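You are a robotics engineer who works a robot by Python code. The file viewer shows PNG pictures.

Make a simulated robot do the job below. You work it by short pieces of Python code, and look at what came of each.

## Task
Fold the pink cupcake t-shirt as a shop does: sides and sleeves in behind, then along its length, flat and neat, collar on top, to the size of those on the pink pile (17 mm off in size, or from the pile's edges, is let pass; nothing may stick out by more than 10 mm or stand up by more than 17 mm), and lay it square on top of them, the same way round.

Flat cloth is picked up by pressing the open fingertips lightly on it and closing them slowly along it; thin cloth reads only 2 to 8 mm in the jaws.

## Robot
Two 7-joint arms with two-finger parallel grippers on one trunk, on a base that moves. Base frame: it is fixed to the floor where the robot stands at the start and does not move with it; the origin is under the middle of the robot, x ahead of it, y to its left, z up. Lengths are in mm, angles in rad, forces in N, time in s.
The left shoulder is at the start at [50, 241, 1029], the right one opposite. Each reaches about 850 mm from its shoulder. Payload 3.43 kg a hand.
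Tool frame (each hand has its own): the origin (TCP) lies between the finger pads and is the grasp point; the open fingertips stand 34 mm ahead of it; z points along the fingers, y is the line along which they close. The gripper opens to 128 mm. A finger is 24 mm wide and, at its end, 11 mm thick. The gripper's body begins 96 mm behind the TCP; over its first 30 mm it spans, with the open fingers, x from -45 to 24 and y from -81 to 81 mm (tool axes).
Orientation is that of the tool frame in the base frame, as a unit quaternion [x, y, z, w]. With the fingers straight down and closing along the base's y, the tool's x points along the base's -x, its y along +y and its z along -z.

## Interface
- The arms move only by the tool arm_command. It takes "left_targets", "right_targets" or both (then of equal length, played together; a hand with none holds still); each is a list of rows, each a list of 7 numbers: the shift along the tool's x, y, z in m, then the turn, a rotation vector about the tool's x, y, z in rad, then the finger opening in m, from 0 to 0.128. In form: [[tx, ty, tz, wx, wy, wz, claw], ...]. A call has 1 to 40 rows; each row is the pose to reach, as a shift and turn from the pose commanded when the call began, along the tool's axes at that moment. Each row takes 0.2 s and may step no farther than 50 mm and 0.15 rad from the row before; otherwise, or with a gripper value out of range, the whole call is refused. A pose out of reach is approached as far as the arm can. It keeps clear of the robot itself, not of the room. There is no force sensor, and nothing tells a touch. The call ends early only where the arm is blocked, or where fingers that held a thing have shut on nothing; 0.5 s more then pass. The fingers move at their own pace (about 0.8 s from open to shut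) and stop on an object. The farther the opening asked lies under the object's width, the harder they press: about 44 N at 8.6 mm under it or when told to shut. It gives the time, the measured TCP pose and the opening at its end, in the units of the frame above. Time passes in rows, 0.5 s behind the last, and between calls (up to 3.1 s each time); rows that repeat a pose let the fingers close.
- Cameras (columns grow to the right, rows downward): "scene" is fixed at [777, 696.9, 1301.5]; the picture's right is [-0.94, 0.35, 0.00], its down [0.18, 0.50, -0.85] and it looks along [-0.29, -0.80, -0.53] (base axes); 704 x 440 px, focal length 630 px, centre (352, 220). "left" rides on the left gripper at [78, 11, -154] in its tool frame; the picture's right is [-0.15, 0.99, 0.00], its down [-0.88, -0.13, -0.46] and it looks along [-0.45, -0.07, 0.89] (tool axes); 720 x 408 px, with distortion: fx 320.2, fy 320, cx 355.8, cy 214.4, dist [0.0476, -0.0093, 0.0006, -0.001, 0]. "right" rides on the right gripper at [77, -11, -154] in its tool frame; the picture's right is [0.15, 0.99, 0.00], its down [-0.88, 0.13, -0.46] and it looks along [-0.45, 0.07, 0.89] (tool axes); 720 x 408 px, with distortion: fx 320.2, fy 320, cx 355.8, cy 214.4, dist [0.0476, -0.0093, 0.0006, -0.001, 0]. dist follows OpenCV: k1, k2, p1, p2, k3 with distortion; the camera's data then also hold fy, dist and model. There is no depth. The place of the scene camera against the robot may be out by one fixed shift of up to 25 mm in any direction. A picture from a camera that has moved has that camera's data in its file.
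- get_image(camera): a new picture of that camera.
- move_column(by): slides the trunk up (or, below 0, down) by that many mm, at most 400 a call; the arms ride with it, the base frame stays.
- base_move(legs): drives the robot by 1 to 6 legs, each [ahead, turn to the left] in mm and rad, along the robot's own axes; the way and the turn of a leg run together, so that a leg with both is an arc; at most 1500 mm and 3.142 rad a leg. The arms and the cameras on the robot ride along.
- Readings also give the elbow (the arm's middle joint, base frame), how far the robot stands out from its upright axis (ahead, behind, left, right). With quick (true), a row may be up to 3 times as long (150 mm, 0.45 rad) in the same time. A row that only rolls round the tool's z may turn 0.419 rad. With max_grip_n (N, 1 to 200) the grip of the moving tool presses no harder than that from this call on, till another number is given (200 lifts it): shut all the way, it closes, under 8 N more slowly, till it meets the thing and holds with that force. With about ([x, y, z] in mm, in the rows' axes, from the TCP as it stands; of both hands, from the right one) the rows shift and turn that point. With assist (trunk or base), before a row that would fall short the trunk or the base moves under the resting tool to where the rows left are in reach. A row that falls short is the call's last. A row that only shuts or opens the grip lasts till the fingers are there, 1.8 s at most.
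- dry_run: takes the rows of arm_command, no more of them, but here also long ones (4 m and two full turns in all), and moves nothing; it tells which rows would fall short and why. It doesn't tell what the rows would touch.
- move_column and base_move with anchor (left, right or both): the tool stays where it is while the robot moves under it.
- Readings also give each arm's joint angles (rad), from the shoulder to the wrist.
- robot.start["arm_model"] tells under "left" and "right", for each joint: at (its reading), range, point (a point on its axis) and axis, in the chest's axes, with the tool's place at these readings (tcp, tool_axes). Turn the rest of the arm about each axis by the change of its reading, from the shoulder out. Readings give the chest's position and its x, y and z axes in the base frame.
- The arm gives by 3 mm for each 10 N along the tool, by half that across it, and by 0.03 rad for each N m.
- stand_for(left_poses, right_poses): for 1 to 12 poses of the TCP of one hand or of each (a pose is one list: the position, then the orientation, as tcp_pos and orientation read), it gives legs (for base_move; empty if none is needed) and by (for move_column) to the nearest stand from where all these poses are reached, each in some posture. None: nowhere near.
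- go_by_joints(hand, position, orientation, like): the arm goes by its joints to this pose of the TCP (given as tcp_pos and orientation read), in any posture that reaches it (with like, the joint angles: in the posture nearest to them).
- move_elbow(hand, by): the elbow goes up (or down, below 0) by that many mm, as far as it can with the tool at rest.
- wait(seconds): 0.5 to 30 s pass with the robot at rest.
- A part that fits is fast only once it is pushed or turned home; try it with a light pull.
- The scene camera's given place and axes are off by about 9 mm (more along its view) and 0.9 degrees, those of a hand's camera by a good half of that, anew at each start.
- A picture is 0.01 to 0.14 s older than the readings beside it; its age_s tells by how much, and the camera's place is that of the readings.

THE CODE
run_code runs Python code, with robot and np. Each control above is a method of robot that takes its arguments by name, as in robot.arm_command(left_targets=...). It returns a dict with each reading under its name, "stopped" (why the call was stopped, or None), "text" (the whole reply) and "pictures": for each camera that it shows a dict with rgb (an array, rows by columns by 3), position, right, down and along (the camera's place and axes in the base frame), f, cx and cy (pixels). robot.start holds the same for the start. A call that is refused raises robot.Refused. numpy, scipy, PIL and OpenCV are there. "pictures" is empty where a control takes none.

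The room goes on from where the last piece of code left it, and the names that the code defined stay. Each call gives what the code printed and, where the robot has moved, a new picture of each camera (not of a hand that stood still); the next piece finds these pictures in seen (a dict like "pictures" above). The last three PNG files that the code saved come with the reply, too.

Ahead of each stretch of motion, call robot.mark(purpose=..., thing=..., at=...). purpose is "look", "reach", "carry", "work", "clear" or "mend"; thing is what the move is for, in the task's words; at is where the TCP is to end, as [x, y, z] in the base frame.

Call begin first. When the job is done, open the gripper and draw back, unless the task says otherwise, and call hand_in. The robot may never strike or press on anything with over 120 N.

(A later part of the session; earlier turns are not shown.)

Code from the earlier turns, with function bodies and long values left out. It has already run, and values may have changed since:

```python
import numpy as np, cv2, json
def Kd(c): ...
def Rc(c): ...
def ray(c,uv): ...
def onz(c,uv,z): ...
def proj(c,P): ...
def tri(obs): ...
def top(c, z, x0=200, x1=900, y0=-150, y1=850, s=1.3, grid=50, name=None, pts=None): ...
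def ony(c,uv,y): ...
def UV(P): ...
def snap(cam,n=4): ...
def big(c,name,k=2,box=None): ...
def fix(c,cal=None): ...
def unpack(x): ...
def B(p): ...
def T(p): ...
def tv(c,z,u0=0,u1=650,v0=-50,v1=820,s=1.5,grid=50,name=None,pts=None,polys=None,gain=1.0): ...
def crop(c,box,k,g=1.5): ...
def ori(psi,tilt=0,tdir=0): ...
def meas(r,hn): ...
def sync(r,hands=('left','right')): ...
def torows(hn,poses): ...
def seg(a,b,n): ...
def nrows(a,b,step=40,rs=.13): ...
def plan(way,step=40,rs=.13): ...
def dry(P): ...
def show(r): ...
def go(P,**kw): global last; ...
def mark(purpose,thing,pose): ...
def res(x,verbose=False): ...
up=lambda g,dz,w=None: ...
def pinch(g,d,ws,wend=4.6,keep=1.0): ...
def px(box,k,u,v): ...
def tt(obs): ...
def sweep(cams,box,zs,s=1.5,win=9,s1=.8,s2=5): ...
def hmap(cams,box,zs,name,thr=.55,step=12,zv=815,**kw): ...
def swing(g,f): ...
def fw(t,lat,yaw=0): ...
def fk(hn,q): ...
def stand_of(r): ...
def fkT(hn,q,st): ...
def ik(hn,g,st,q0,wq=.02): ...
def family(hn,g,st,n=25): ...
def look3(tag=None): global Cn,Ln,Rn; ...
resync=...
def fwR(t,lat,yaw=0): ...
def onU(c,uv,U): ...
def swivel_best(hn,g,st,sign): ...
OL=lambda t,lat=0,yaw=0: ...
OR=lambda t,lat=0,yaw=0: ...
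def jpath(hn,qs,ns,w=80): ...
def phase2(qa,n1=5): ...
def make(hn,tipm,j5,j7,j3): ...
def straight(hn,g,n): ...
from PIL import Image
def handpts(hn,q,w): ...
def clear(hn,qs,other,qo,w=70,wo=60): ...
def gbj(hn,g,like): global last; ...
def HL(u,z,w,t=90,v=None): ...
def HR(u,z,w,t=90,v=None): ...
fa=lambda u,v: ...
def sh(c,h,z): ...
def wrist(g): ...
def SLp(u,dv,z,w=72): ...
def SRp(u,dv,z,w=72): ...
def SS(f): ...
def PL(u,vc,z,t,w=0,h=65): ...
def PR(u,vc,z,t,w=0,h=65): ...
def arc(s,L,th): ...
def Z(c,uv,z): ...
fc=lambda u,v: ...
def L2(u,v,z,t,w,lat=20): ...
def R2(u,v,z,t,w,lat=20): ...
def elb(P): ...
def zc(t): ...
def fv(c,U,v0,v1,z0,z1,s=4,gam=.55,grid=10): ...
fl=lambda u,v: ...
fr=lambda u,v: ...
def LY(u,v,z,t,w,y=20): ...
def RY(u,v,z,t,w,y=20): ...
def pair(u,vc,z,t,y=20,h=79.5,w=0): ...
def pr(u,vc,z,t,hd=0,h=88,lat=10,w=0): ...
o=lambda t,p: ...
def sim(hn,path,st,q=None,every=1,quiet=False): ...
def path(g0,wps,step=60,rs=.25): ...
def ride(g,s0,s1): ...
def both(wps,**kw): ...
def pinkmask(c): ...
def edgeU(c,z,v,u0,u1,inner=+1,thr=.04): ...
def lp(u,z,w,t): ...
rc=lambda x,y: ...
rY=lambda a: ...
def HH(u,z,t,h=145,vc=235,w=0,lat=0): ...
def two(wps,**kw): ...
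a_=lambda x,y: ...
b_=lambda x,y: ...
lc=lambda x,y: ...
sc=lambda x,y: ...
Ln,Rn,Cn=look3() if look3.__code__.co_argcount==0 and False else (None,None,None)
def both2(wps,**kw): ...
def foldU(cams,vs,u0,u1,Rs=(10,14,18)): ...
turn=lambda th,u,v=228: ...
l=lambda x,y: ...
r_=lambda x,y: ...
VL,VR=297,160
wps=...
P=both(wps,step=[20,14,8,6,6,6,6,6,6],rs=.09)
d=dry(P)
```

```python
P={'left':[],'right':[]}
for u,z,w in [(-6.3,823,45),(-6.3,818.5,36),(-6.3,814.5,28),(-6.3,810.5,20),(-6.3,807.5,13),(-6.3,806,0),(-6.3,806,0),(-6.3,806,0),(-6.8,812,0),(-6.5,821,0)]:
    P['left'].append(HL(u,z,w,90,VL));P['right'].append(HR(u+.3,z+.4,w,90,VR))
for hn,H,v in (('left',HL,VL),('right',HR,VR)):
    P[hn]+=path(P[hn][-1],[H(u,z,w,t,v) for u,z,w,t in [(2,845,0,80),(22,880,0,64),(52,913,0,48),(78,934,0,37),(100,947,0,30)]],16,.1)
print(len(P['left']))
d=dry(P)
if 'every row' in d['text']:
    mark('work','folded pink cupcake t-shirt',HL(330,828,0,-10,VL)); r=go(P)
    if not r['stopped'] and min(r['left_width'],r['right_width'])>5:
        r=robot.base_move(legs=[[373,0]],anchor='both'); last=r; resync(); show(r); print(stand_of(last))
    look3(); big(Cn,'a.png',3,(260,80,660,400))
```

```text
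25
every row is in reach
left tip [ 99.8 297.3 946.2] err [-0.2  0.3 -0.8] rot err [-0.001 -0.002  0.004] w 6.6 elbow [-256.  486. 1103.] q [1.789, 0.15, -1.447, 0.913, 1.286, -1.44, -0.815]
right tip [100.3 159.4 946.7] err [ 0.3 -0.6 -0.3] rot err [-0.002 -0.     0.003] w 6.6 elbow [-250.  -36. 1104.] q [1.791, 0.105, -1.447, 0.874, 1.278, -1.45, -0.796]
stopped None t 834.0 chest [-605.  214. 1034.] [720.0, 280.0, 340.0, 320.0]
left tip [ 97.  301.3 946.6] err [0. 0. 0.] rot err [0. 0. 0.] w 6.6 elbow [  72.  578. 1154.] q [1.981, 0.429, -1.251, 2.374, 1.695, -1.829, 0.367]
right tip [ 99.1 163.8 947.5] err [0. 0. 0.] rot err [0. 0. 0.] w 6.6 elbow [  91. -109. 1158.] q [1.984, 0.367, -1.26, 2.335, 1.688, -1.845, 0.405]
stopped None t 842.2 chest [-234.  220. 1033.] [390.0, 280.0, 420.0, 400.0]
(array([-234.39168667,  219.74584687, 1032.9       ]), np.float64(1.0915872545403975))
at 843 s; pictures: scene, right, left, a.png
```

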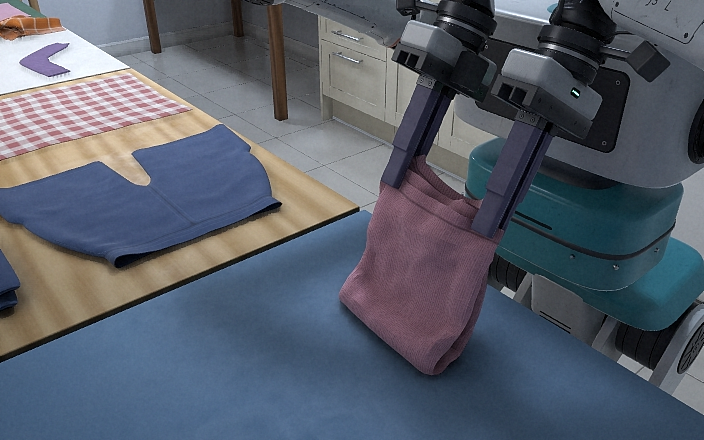

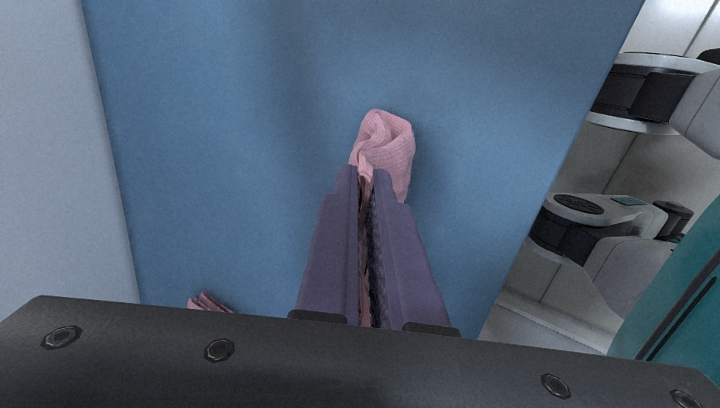

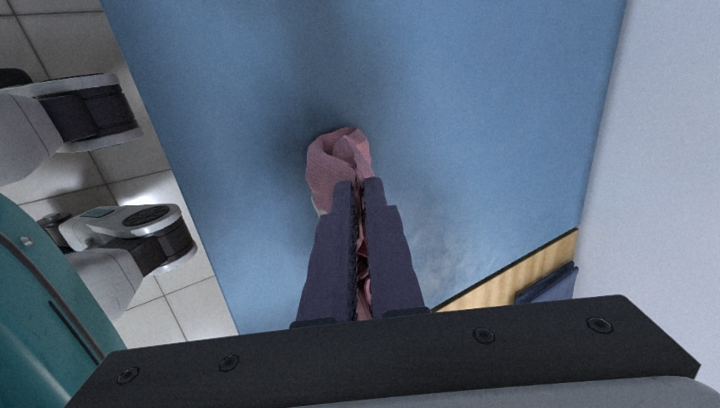

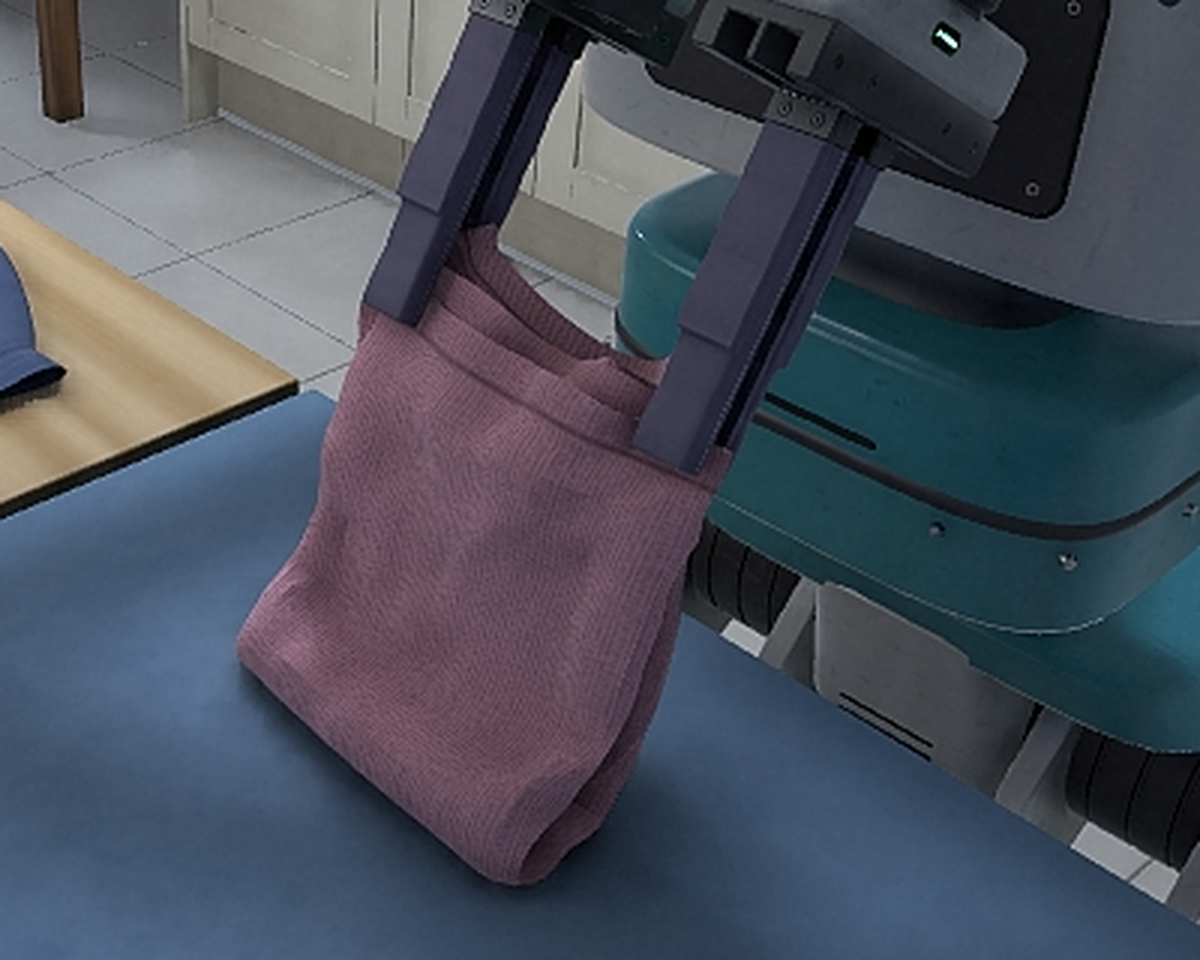

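```python
VL,VR=300,162
P=both([(98,960,0,23),(108,966,0,16),(148,958,0,5),(196,941,0,-7),(240,906,0,-16),(272,862,0,-21),(290,830,0,-21),(313,828,0,-15),(335,828,0,-9)],step=[12,12,17,17,17,17,14,10,10],rs=.09)
print(len(P['left']))
d=dry(P)
if 'every row' in d['text']:
    mark('work','folded pink cupcake t-shirt',P['left'][-1]); r=go(P)
    look3(); big(Cn,'a.png',4,(160,230,480,440)); tv(Ln,822,130,440,100,370,s=3.2,grid=20,name='b.png'); tv(Rn,822,130,440,100,370,s=3.2,grid=20,name='c.png')
```

```text
26
every row is in reach
left tip [335.5 299.8 828.7] err [ 0.5 -0.2  0.7] rot err [-0.003  0.    -0.004] w 6.6 elbow [ 118.  450. 1082.] q [1.74, 0.009, -1.761, 0.628, 1.913, -1.728, -0.977]
right tip [334.1 162.3 827.8] err [-0.9  0.3 -0.2] rot err [-0.001 -0.003  0.002] w 6.5 elbow [ 127.   -7. 1079.] q [1.724, 0.038, -1.702, 0.689, 1.861, -1.731, -0.899]
stopped None t 849.1 chest [-234.  220. 1034.] [670.0, 280.0, 290.0, 300.0]
at 850 s; pictures: scene, right, left, a.png, b.png, c.png
```

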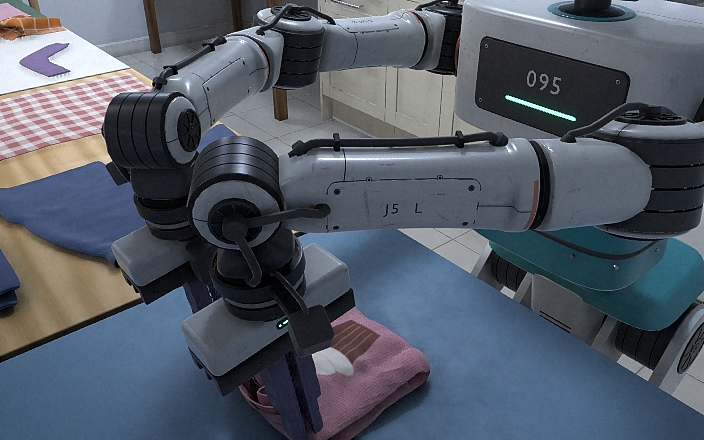

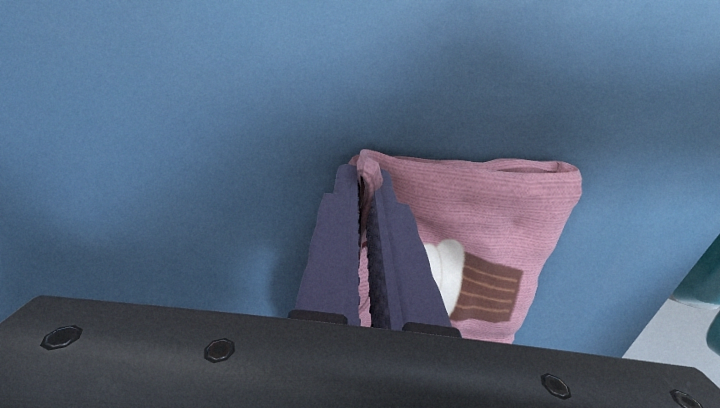

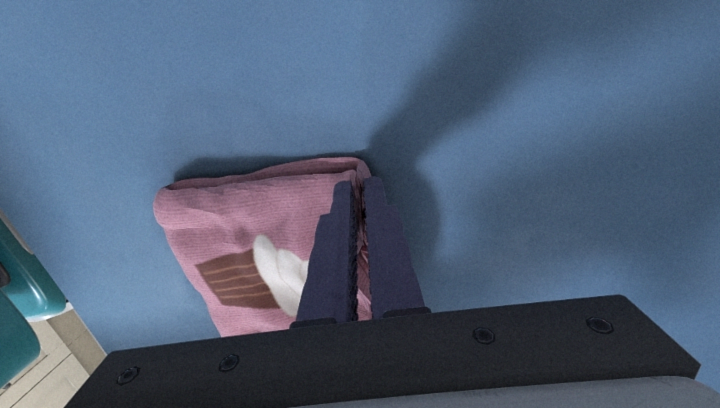

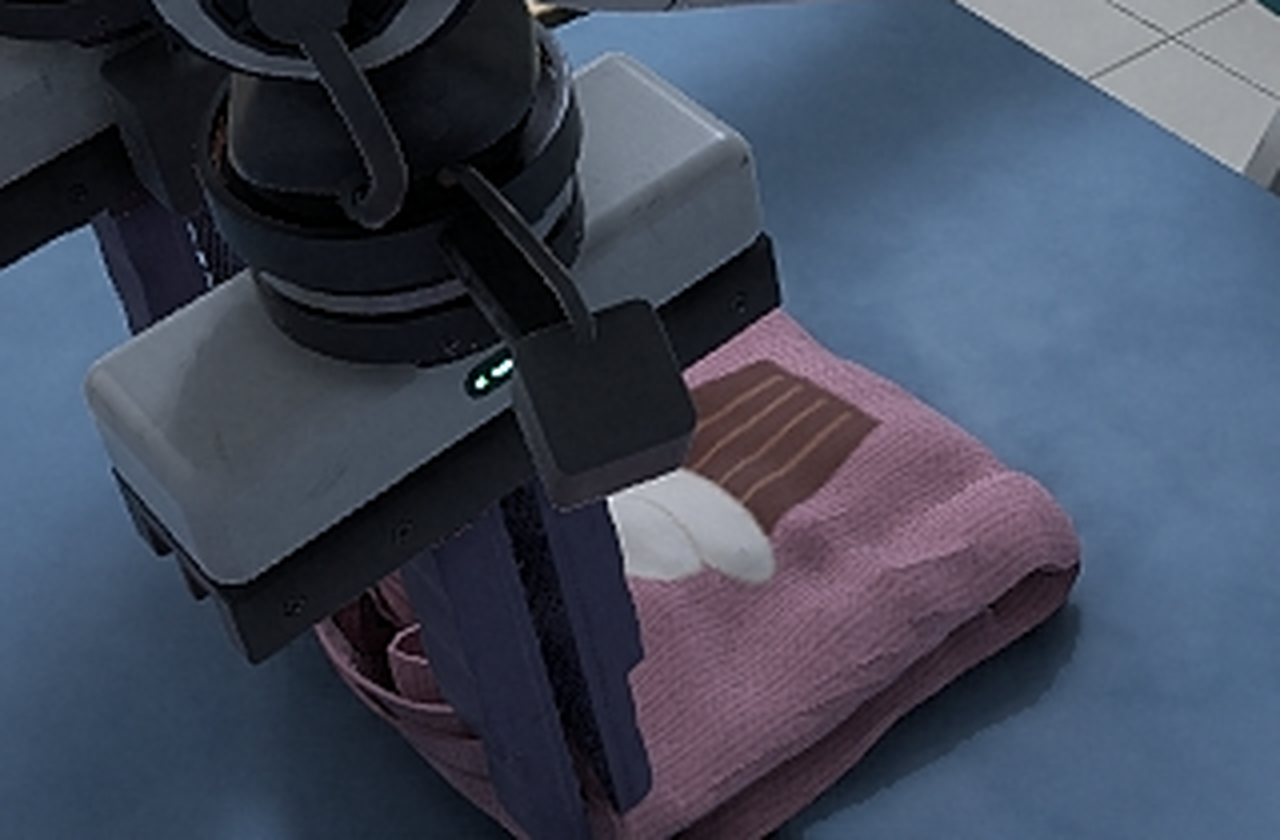

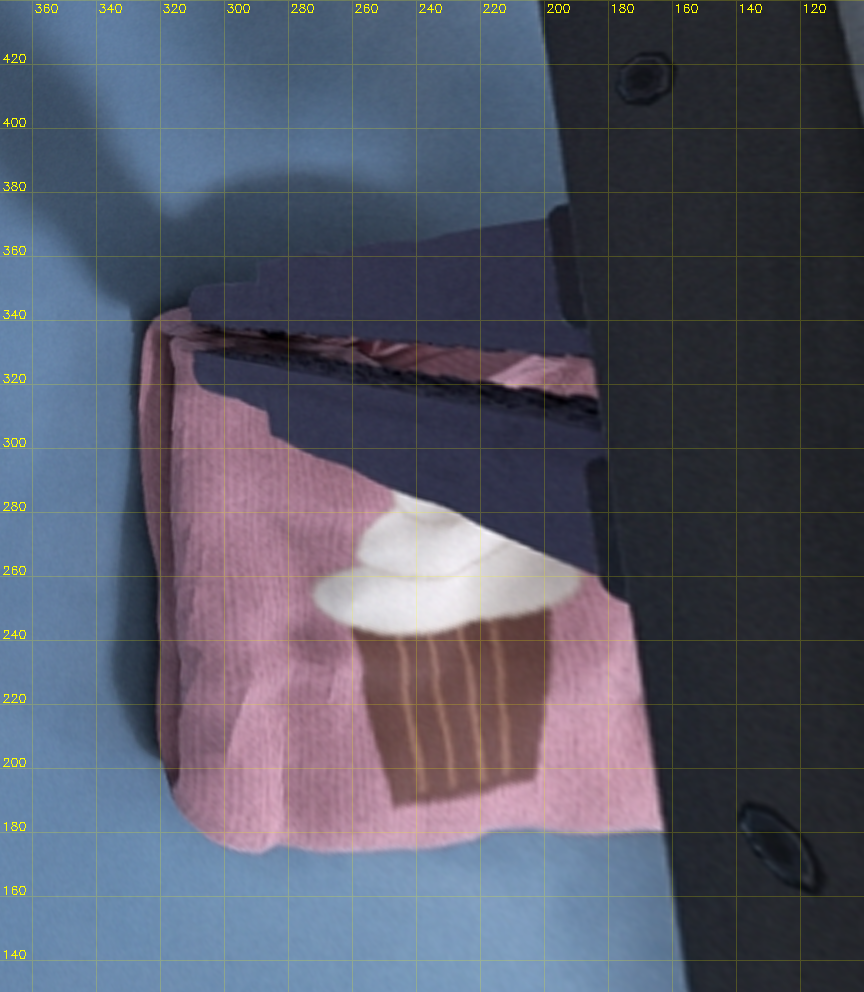

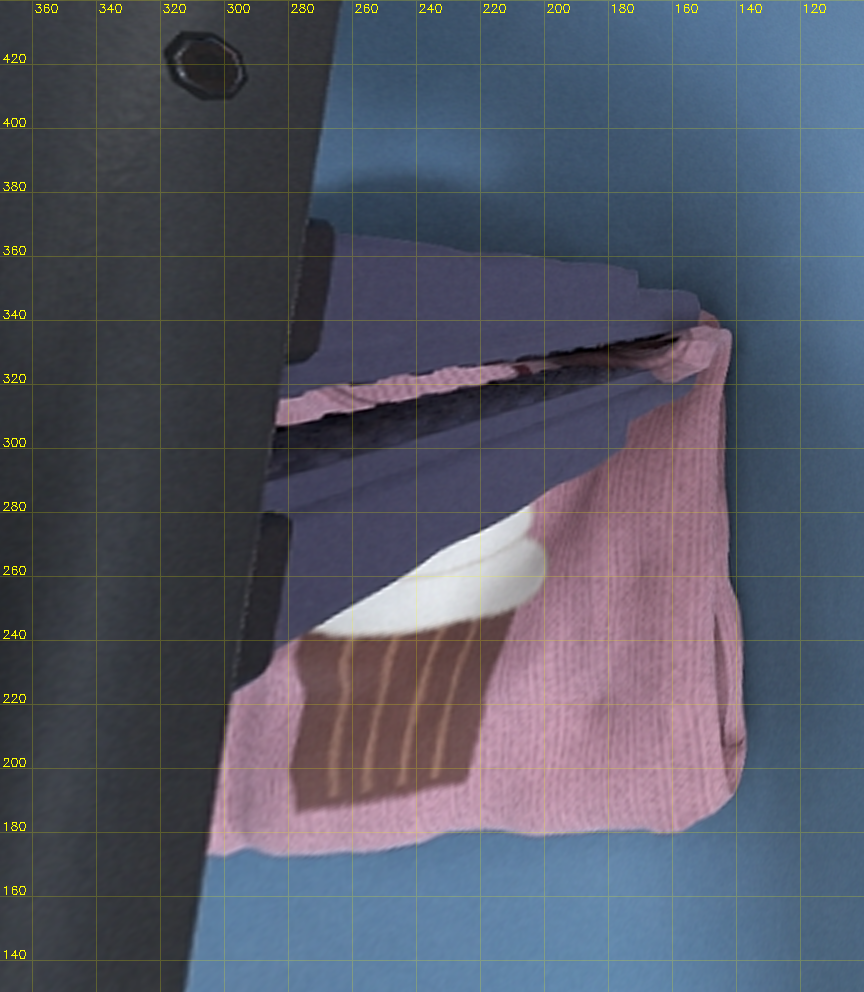

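```python
P=both([(337,828,14,-9),(343,828,26,-7),(349,828,38,-5),(355,829,50,-3),(361,830,60,-1),(366,836,64,1),(367,856,64,2),(345,890,70,4),(305,915,84,6)],step=[10,10,10,10,10,10,22,32,35],rs=.1)
d=dry(P)
if 'every row' in d['text']:
    mark('clear','folded pink cupcake t-shirt',P['left'][-1]); r=go(P)
    look3(); hmap([Ln,Rn],(160,420,120,350),np.arange(798,865,.5),'a.png',zv=825,step=12); big(Cn,'b.png',4,(150,270,480,440)); big(Ln,'c.png',4,(200,90,520,330))
```

```text
every row is in reach
left tip [305.4 300.5 915.2] err [0.4 0.5 0.2] rot err [-0.     0.001 -0.002] w 84.2 elbow [  90.  533. 1151.] q [1.977, 0.278, -1.721, 1.264, 1.868, -1.597, -0.623]
right tip [304.7 163.  915. ] err [-0.3  1.  -0. ] rot err [ 0.001 -0.     0.001] w 83.6 elbow [ 106.  -81. 1140.] q [1.936, 0.278, -1.649, 1.276, 1.81, -1.637, -0.557]
stopped None t 853.5 chest [-234.  220. 1034.] [600.0, 280.0, 370.0, 370.0]
at 854 s; pictures: scene, right, left, a.png, b.png, c.png
```

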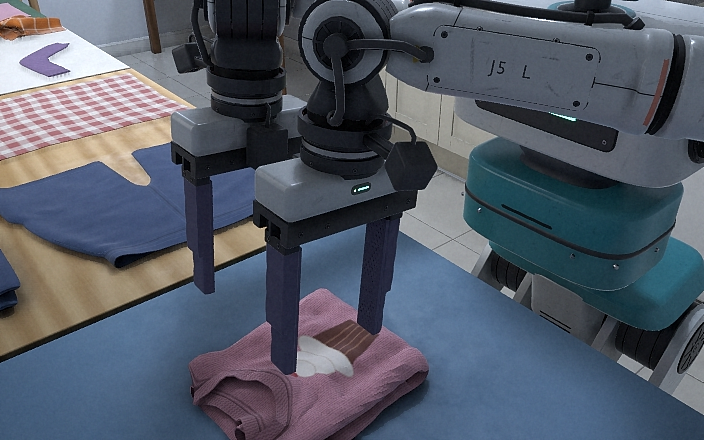

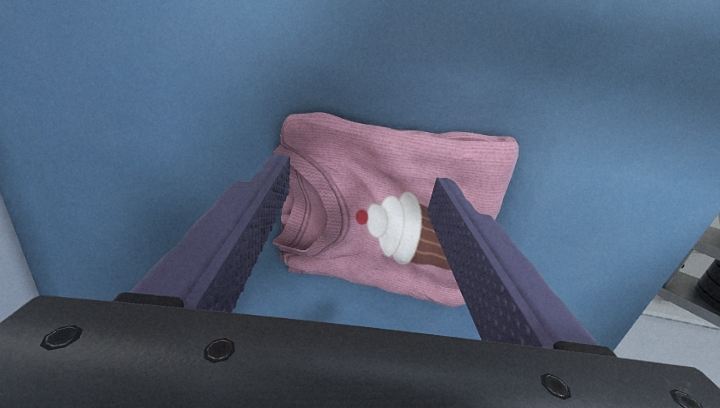

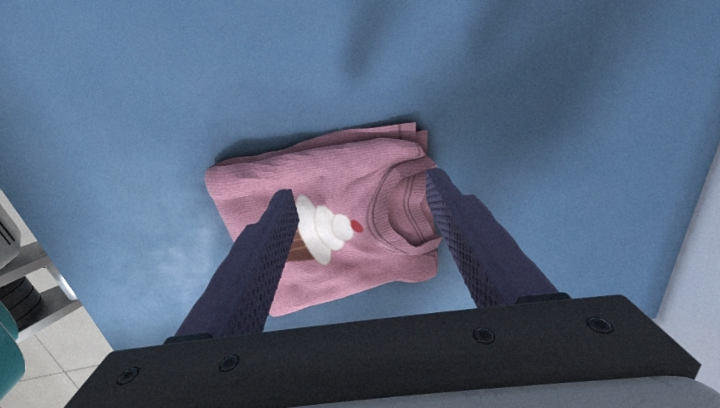

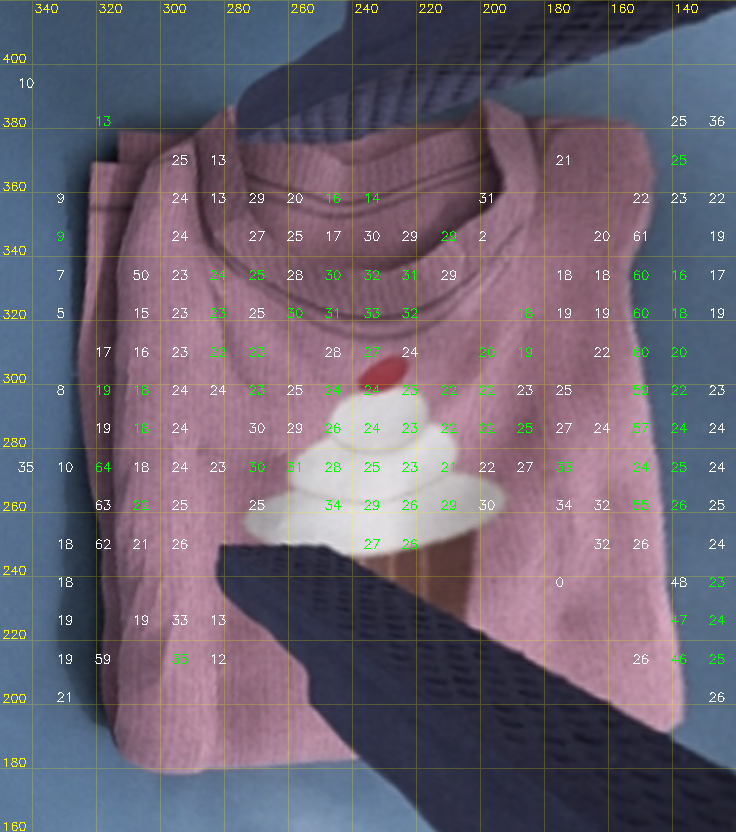

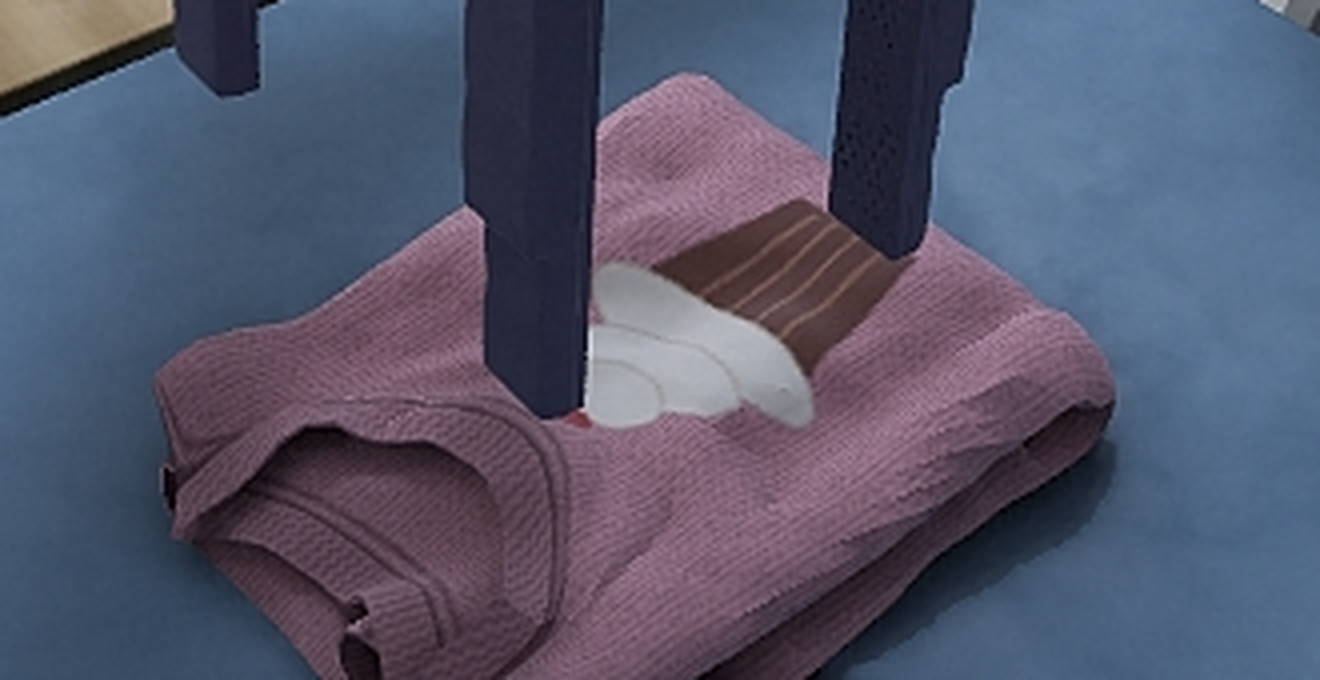

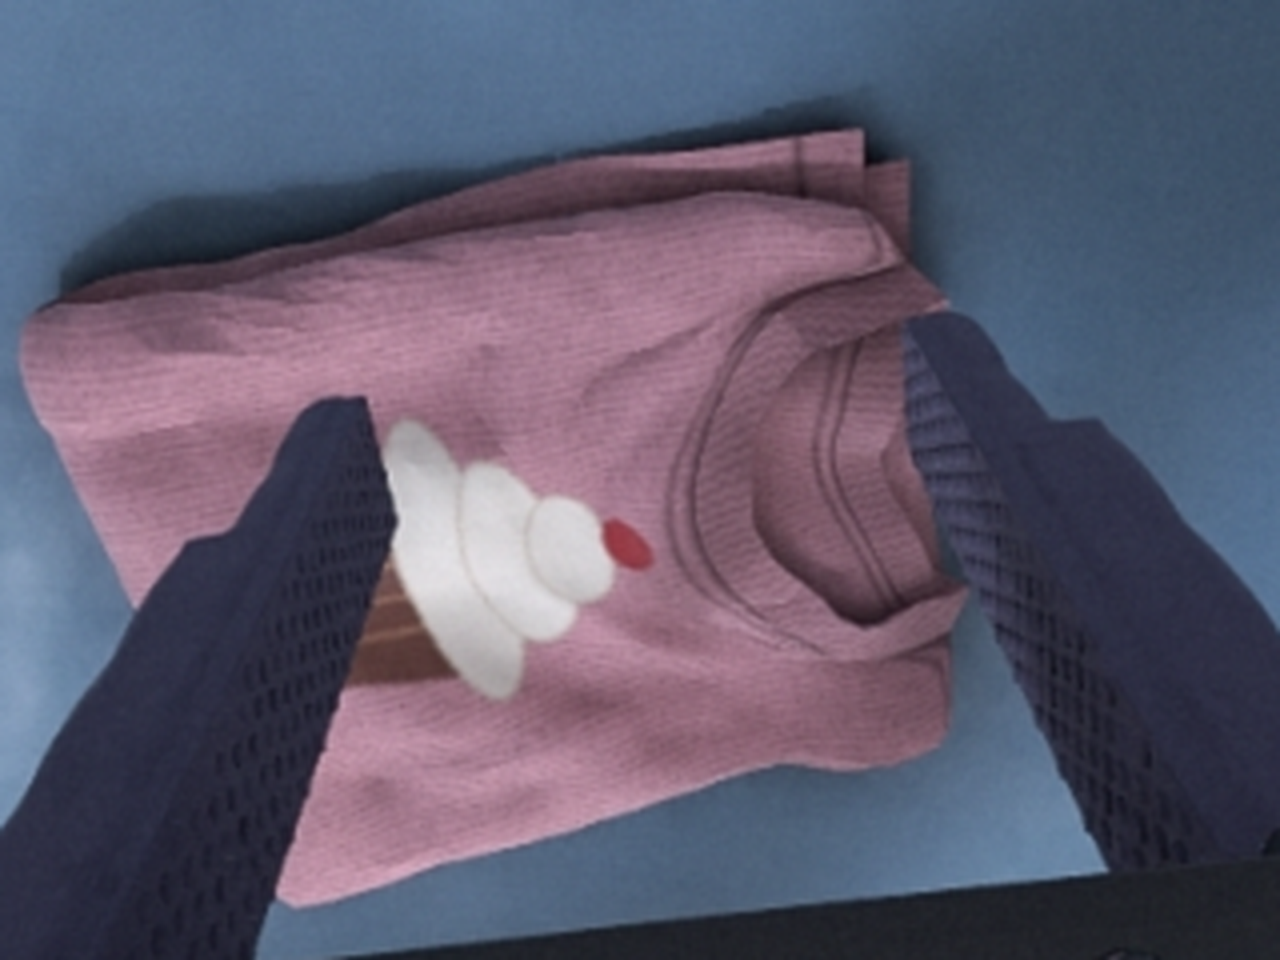

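```python
hmap([Rn,Cn],(160,420,120,350),np.arange(798,865,.5),'a.png',zv=825,step=12)
hmap([Ln,Cn],(160,420,120,350),np.arange(798,865,.5),'b.png',zv=825,step=12)
big(Rn,'c.png',4,(240,90,560,330))
foldU((('L',Ln),('R',Rn),('C',Cn)),[160,180,200,225,245,265,285,300],120,240,Rs=(14,18,22))
```

```text
160 [('L', 176.0, [174.7, 176.7, 178.7]), ('R', 186.25, [184.9, 186.9, 188.9]), ('C', 184.25, [183.3, 187.5, 191.7])]
180 [('L', 208.75, [207.6, 209.0, 210.4]), ('R', 185.5, [184.2, 186.2, 188.2]), ('C', 183.0, [182.1, 186.3, 190.5])]
200 [('L', 209.5, [208.3, 209.7, 211.1]), ('R', 184.5, [183.2, 185.2, 187.3]), ('C', 183.25, [182.3, 186.5, 190.7])]
225 [('L', 234.75, [233.8, 234.7, 235.7]), ('R', 214.5, [213.3, 214.7, 216.2]), ('C', 194.5, [193.5, 197.6, 201.6])]
245 [('L', 180.25, [178.9, 180.9, 182.8]), ('R', 212.5, [211.3, 212.8, 214.3]), ('C', 177.5, [176.6, 180.9, 185.2])]
265 [('L', 178.75, [177.4, 179.4, 181.4]), ('R', 153.5, [152.2, 154.9, 157.6]), ('C', 176.25, [175.4, 179.7, 183.9])]
285 [('L', 177.25, [175.9, 177.9, 179.9]), ('R', 156.25, [154.9, 157.6, 160.2]), ('C', 175.5, [174.6, 178.9, 183.2])]
300 [('L', 177.0, [175.7, 177.7, 179.7]), ('R', 120.0, [118.8, 122.3, 125.7]), ('C', 178.0, [177.1, 181.4, 185.6])]
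at 854 s; pictures: a.png, b.png, c.png
```

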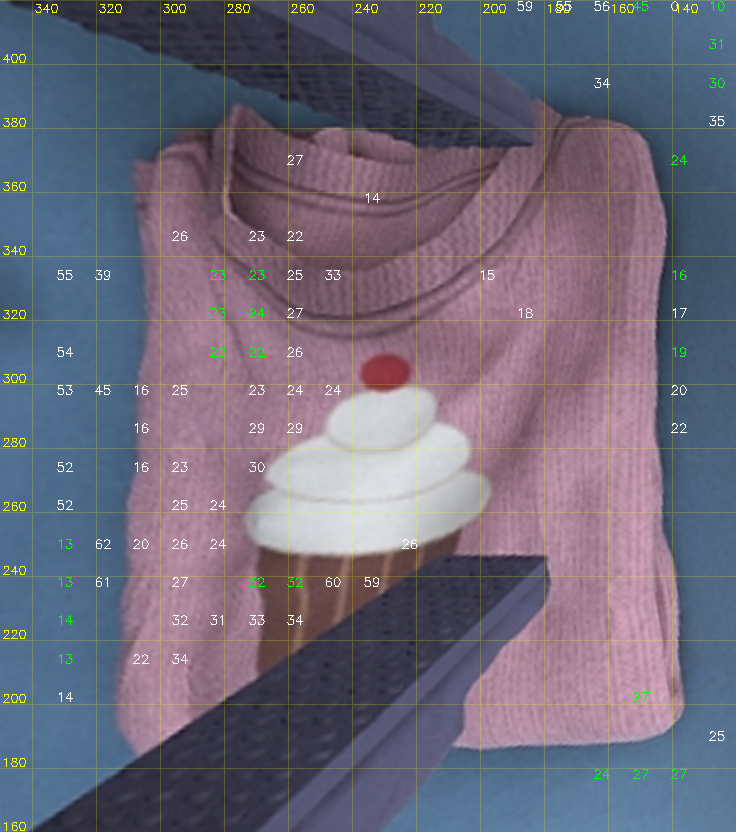

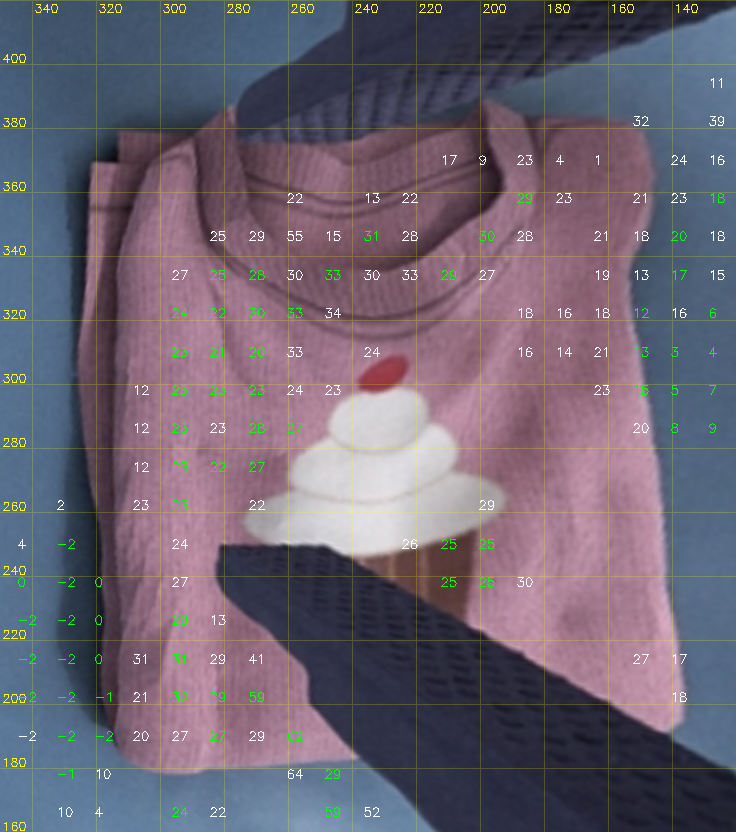

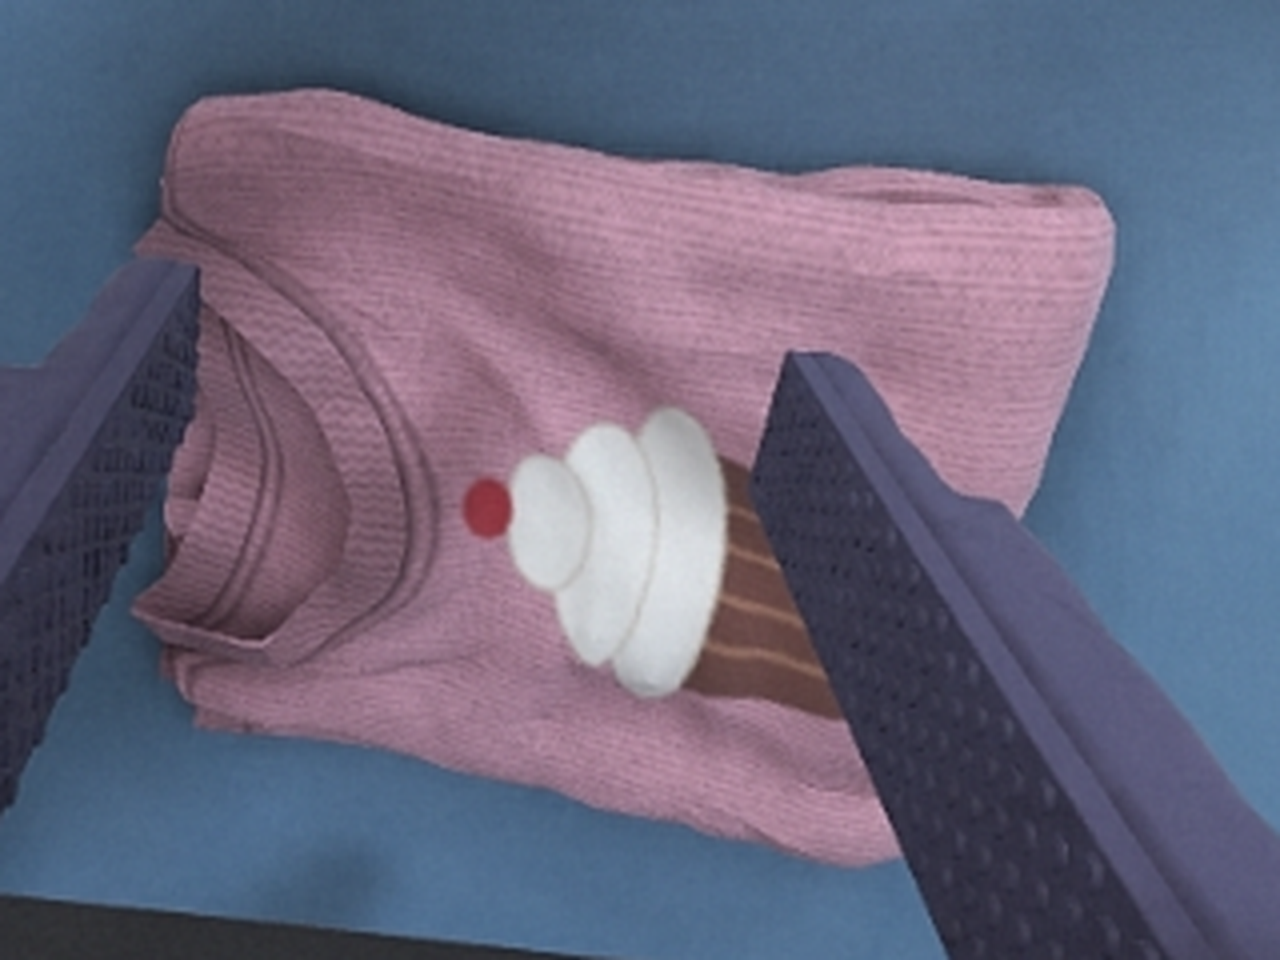

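```python
l=lambda x,y:(200+x/4,90+y/4); r_=lambda x,y:(240+x/4,90+y/4); c_=lambda x,y:(150+x/4,270+y/4)
for nm,obs in [('L tip',[(Ln,l(947,303)),(Rn,r_(131,612))]),('R tip',[(Ln,l(967,590)),(Rn,r_(135,247)),(Cn,c_(178,538))]),
   ('front hem L',[(Ln,l(864,129)),(Rn,r_(195,724))]),('back hem L',[(Ln,l(908,158)),(Rn,r_(162,675))]),
   ('R shoulder corner',[(Ln,l(945,738)),(Rn,r_(180,118)),(Cn,c_(156,378))]),('L shoulder corner',[(Ln,l(868,212)),(Rn,r_(190,700))]),
   ('cherry',[(Ln,l(628,543)),(Rn,r_(487,508))]),('front band kink',[(Ln,l(866,626)),(Cn,c_(332,428))])]:
    print(nm,tt(obs))
big(Ln,'a.png',10,(385,110,465,190)); big(Rn,'b.png',10,(255,100,335,180)); big(Cn,'c.png',8,(170,340,310,440))
```

```text
L tip (array([387.2, 277.3, 824.3]), [[0.0, 0.0], [0.0, -0.0]])
R tip (array([393.6, 188.3, 808.6]), [[-1.1, -0.9], [0.5, 0.6], [-2.0, -0.8]])
front hem L (array([372.7, 318. , 812.9]), [[-0.6, 0.1], [-0.5, -0.0]])
back hem L (array([384.3, 308.2, 807.1]), [[-0.6, 0.1], [-0.5, -0.0]])
R shoulder corner (array([378.9, 153.5, 827.3]), [[-1.7, -0.1], [0.1, 1.3], [-2.2, -0.1]])
L shoulder corner (array([370.7, 301.9, 823.3]), [[0.5, -0.0], [0.4, 0.0]])
cherry (array([303.6, 230.1, 824.6]), [[-0.3, 0.1], [-0.3, -0.1]])
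front band kink (array([357. , 206.8, 839.5]), [[-1.8, -3.3], [-2.6, -2.7]])
at 854 s; pictures: a.png, b.png, c.png
```

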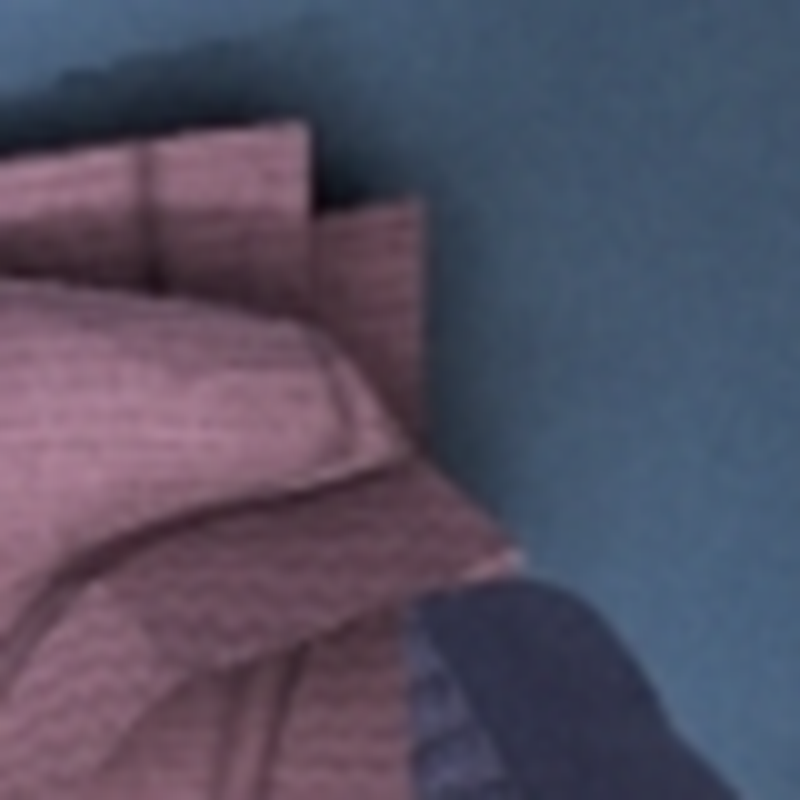

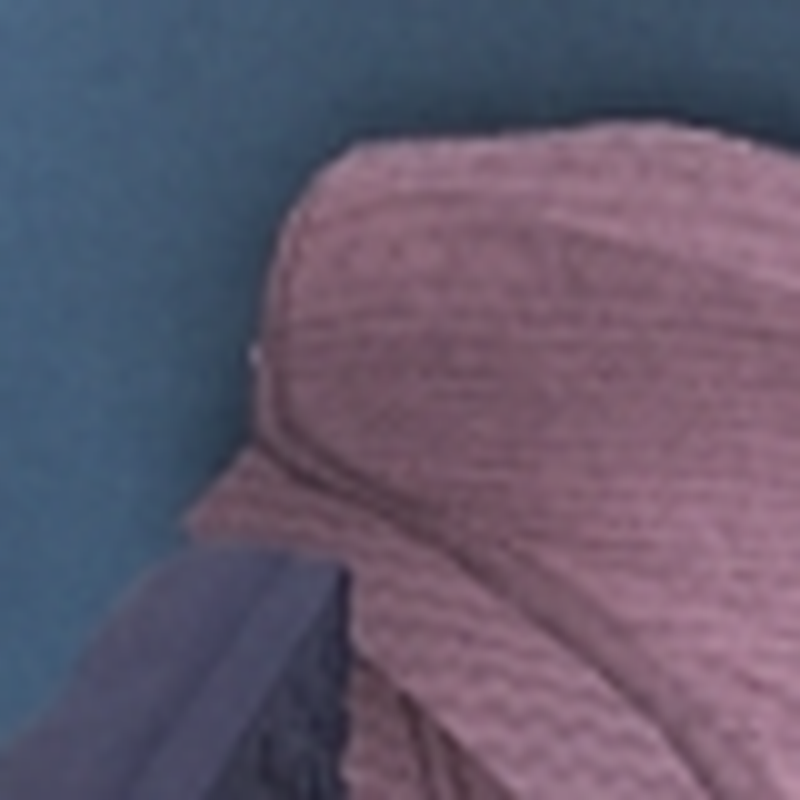

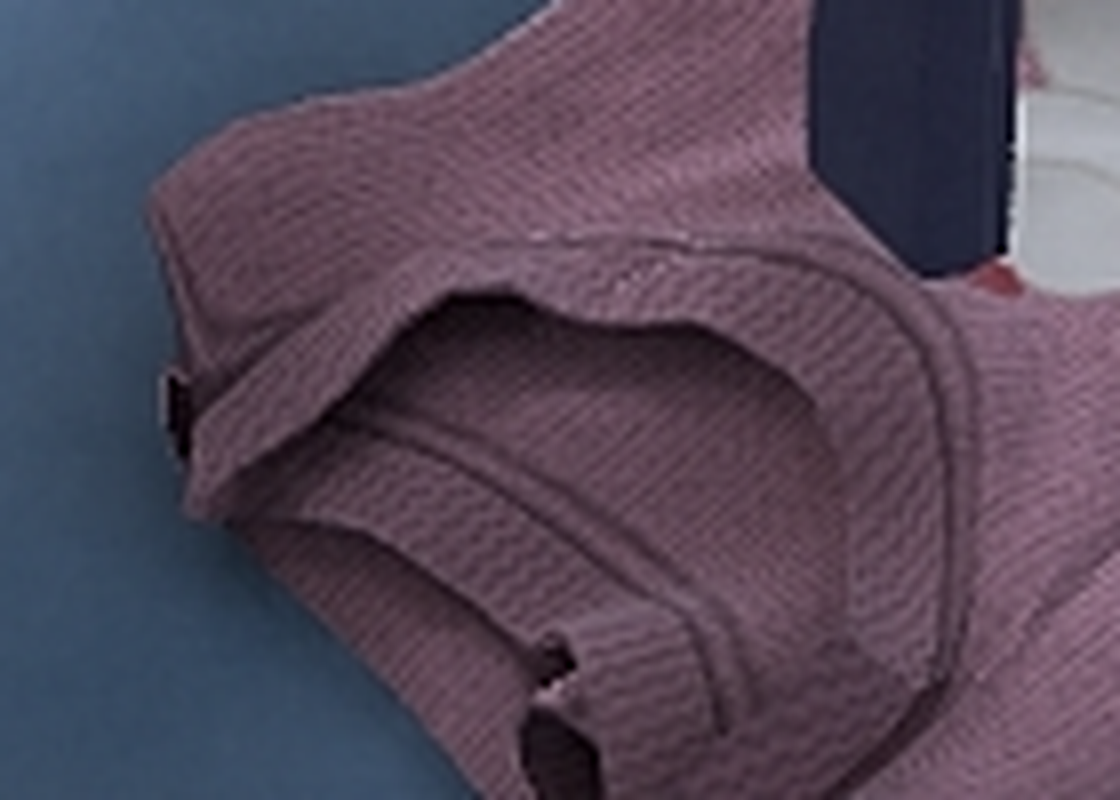

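```python
def LR(l,r): return HL(l[0],l[2],l[3],l[4],l[1]),HR(r[0],r[2],r[3],r[4],r[1])
W=[LR((358,295,872,48,6),(361,160,872,46,6)),LR((370,293,838,37,5),(373,160,840,36,5)),LR((370,293,824,37,5),(373,160,824,36,5)),LR((370,293,816.7,37,5),(373,160,817,36,5))]
P=two(W,step=[32,22,10,5],rs=.1)
for k,w in enumerate([29,21,14,0,0,0]):
    f=min(1,(k+1)/4)
    a,b=LR((370+2*f,293,816.7-.9*f,w,5),(373+2*f,160,817-.9*f,w,5));P['left'].append(a);P['right'].append(b)
for l_,r2 in [((372,293.5,822,0,5),(375,160,822,0,5)),((372.5,295,831,0,6),(375,159.5,831,0,6)),((373,297,840,0,7),(375,159,840,0,7))]:
    a,b=LR(l_,r2);P['left'].append(a);P['right'].append(b)
print(len(P['left']))
d=dry(P)
if 'every row' in d['text']:
    mark('mend','shoulders of the folded pink cupcake t-shirt',P['left'][-4]); r=go(P)
    look3(); big(Ln,'a.png',4,(200,90,520,330)); big(Rn,'b.png',4,(240,90,560,330)); big(Cn,'c.png',4,(150,270,480,440))
```

```text
18
every row is in reach
left tip [372.7 296.8 840.8] err [-0.3 -0.2  0.8] rot err [-0.001 -0.004 -0.002] w 0.0 elbow [ 113.  495. 1102.] q [1.808, 0.15, -1.768, 0.974, 1.766, -1.484, -0.789]
right tip [375.1 160.  840.4] err [0.1 1.  0.4] rot err [-0.002  0.001 -0.002] w 1.9 elbow [ 124.  -45. 1094.] q [1.775, 0.164, -1.702, 0.976, 1.7, -1.524, -0.747]
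stopped None t 859.1 chest [-234.  220. 1034.] [660.0, 280.0, 340.0, 340.0]
at 862 s; pictures: scene, right, left, a.png, b.png, c.png
```

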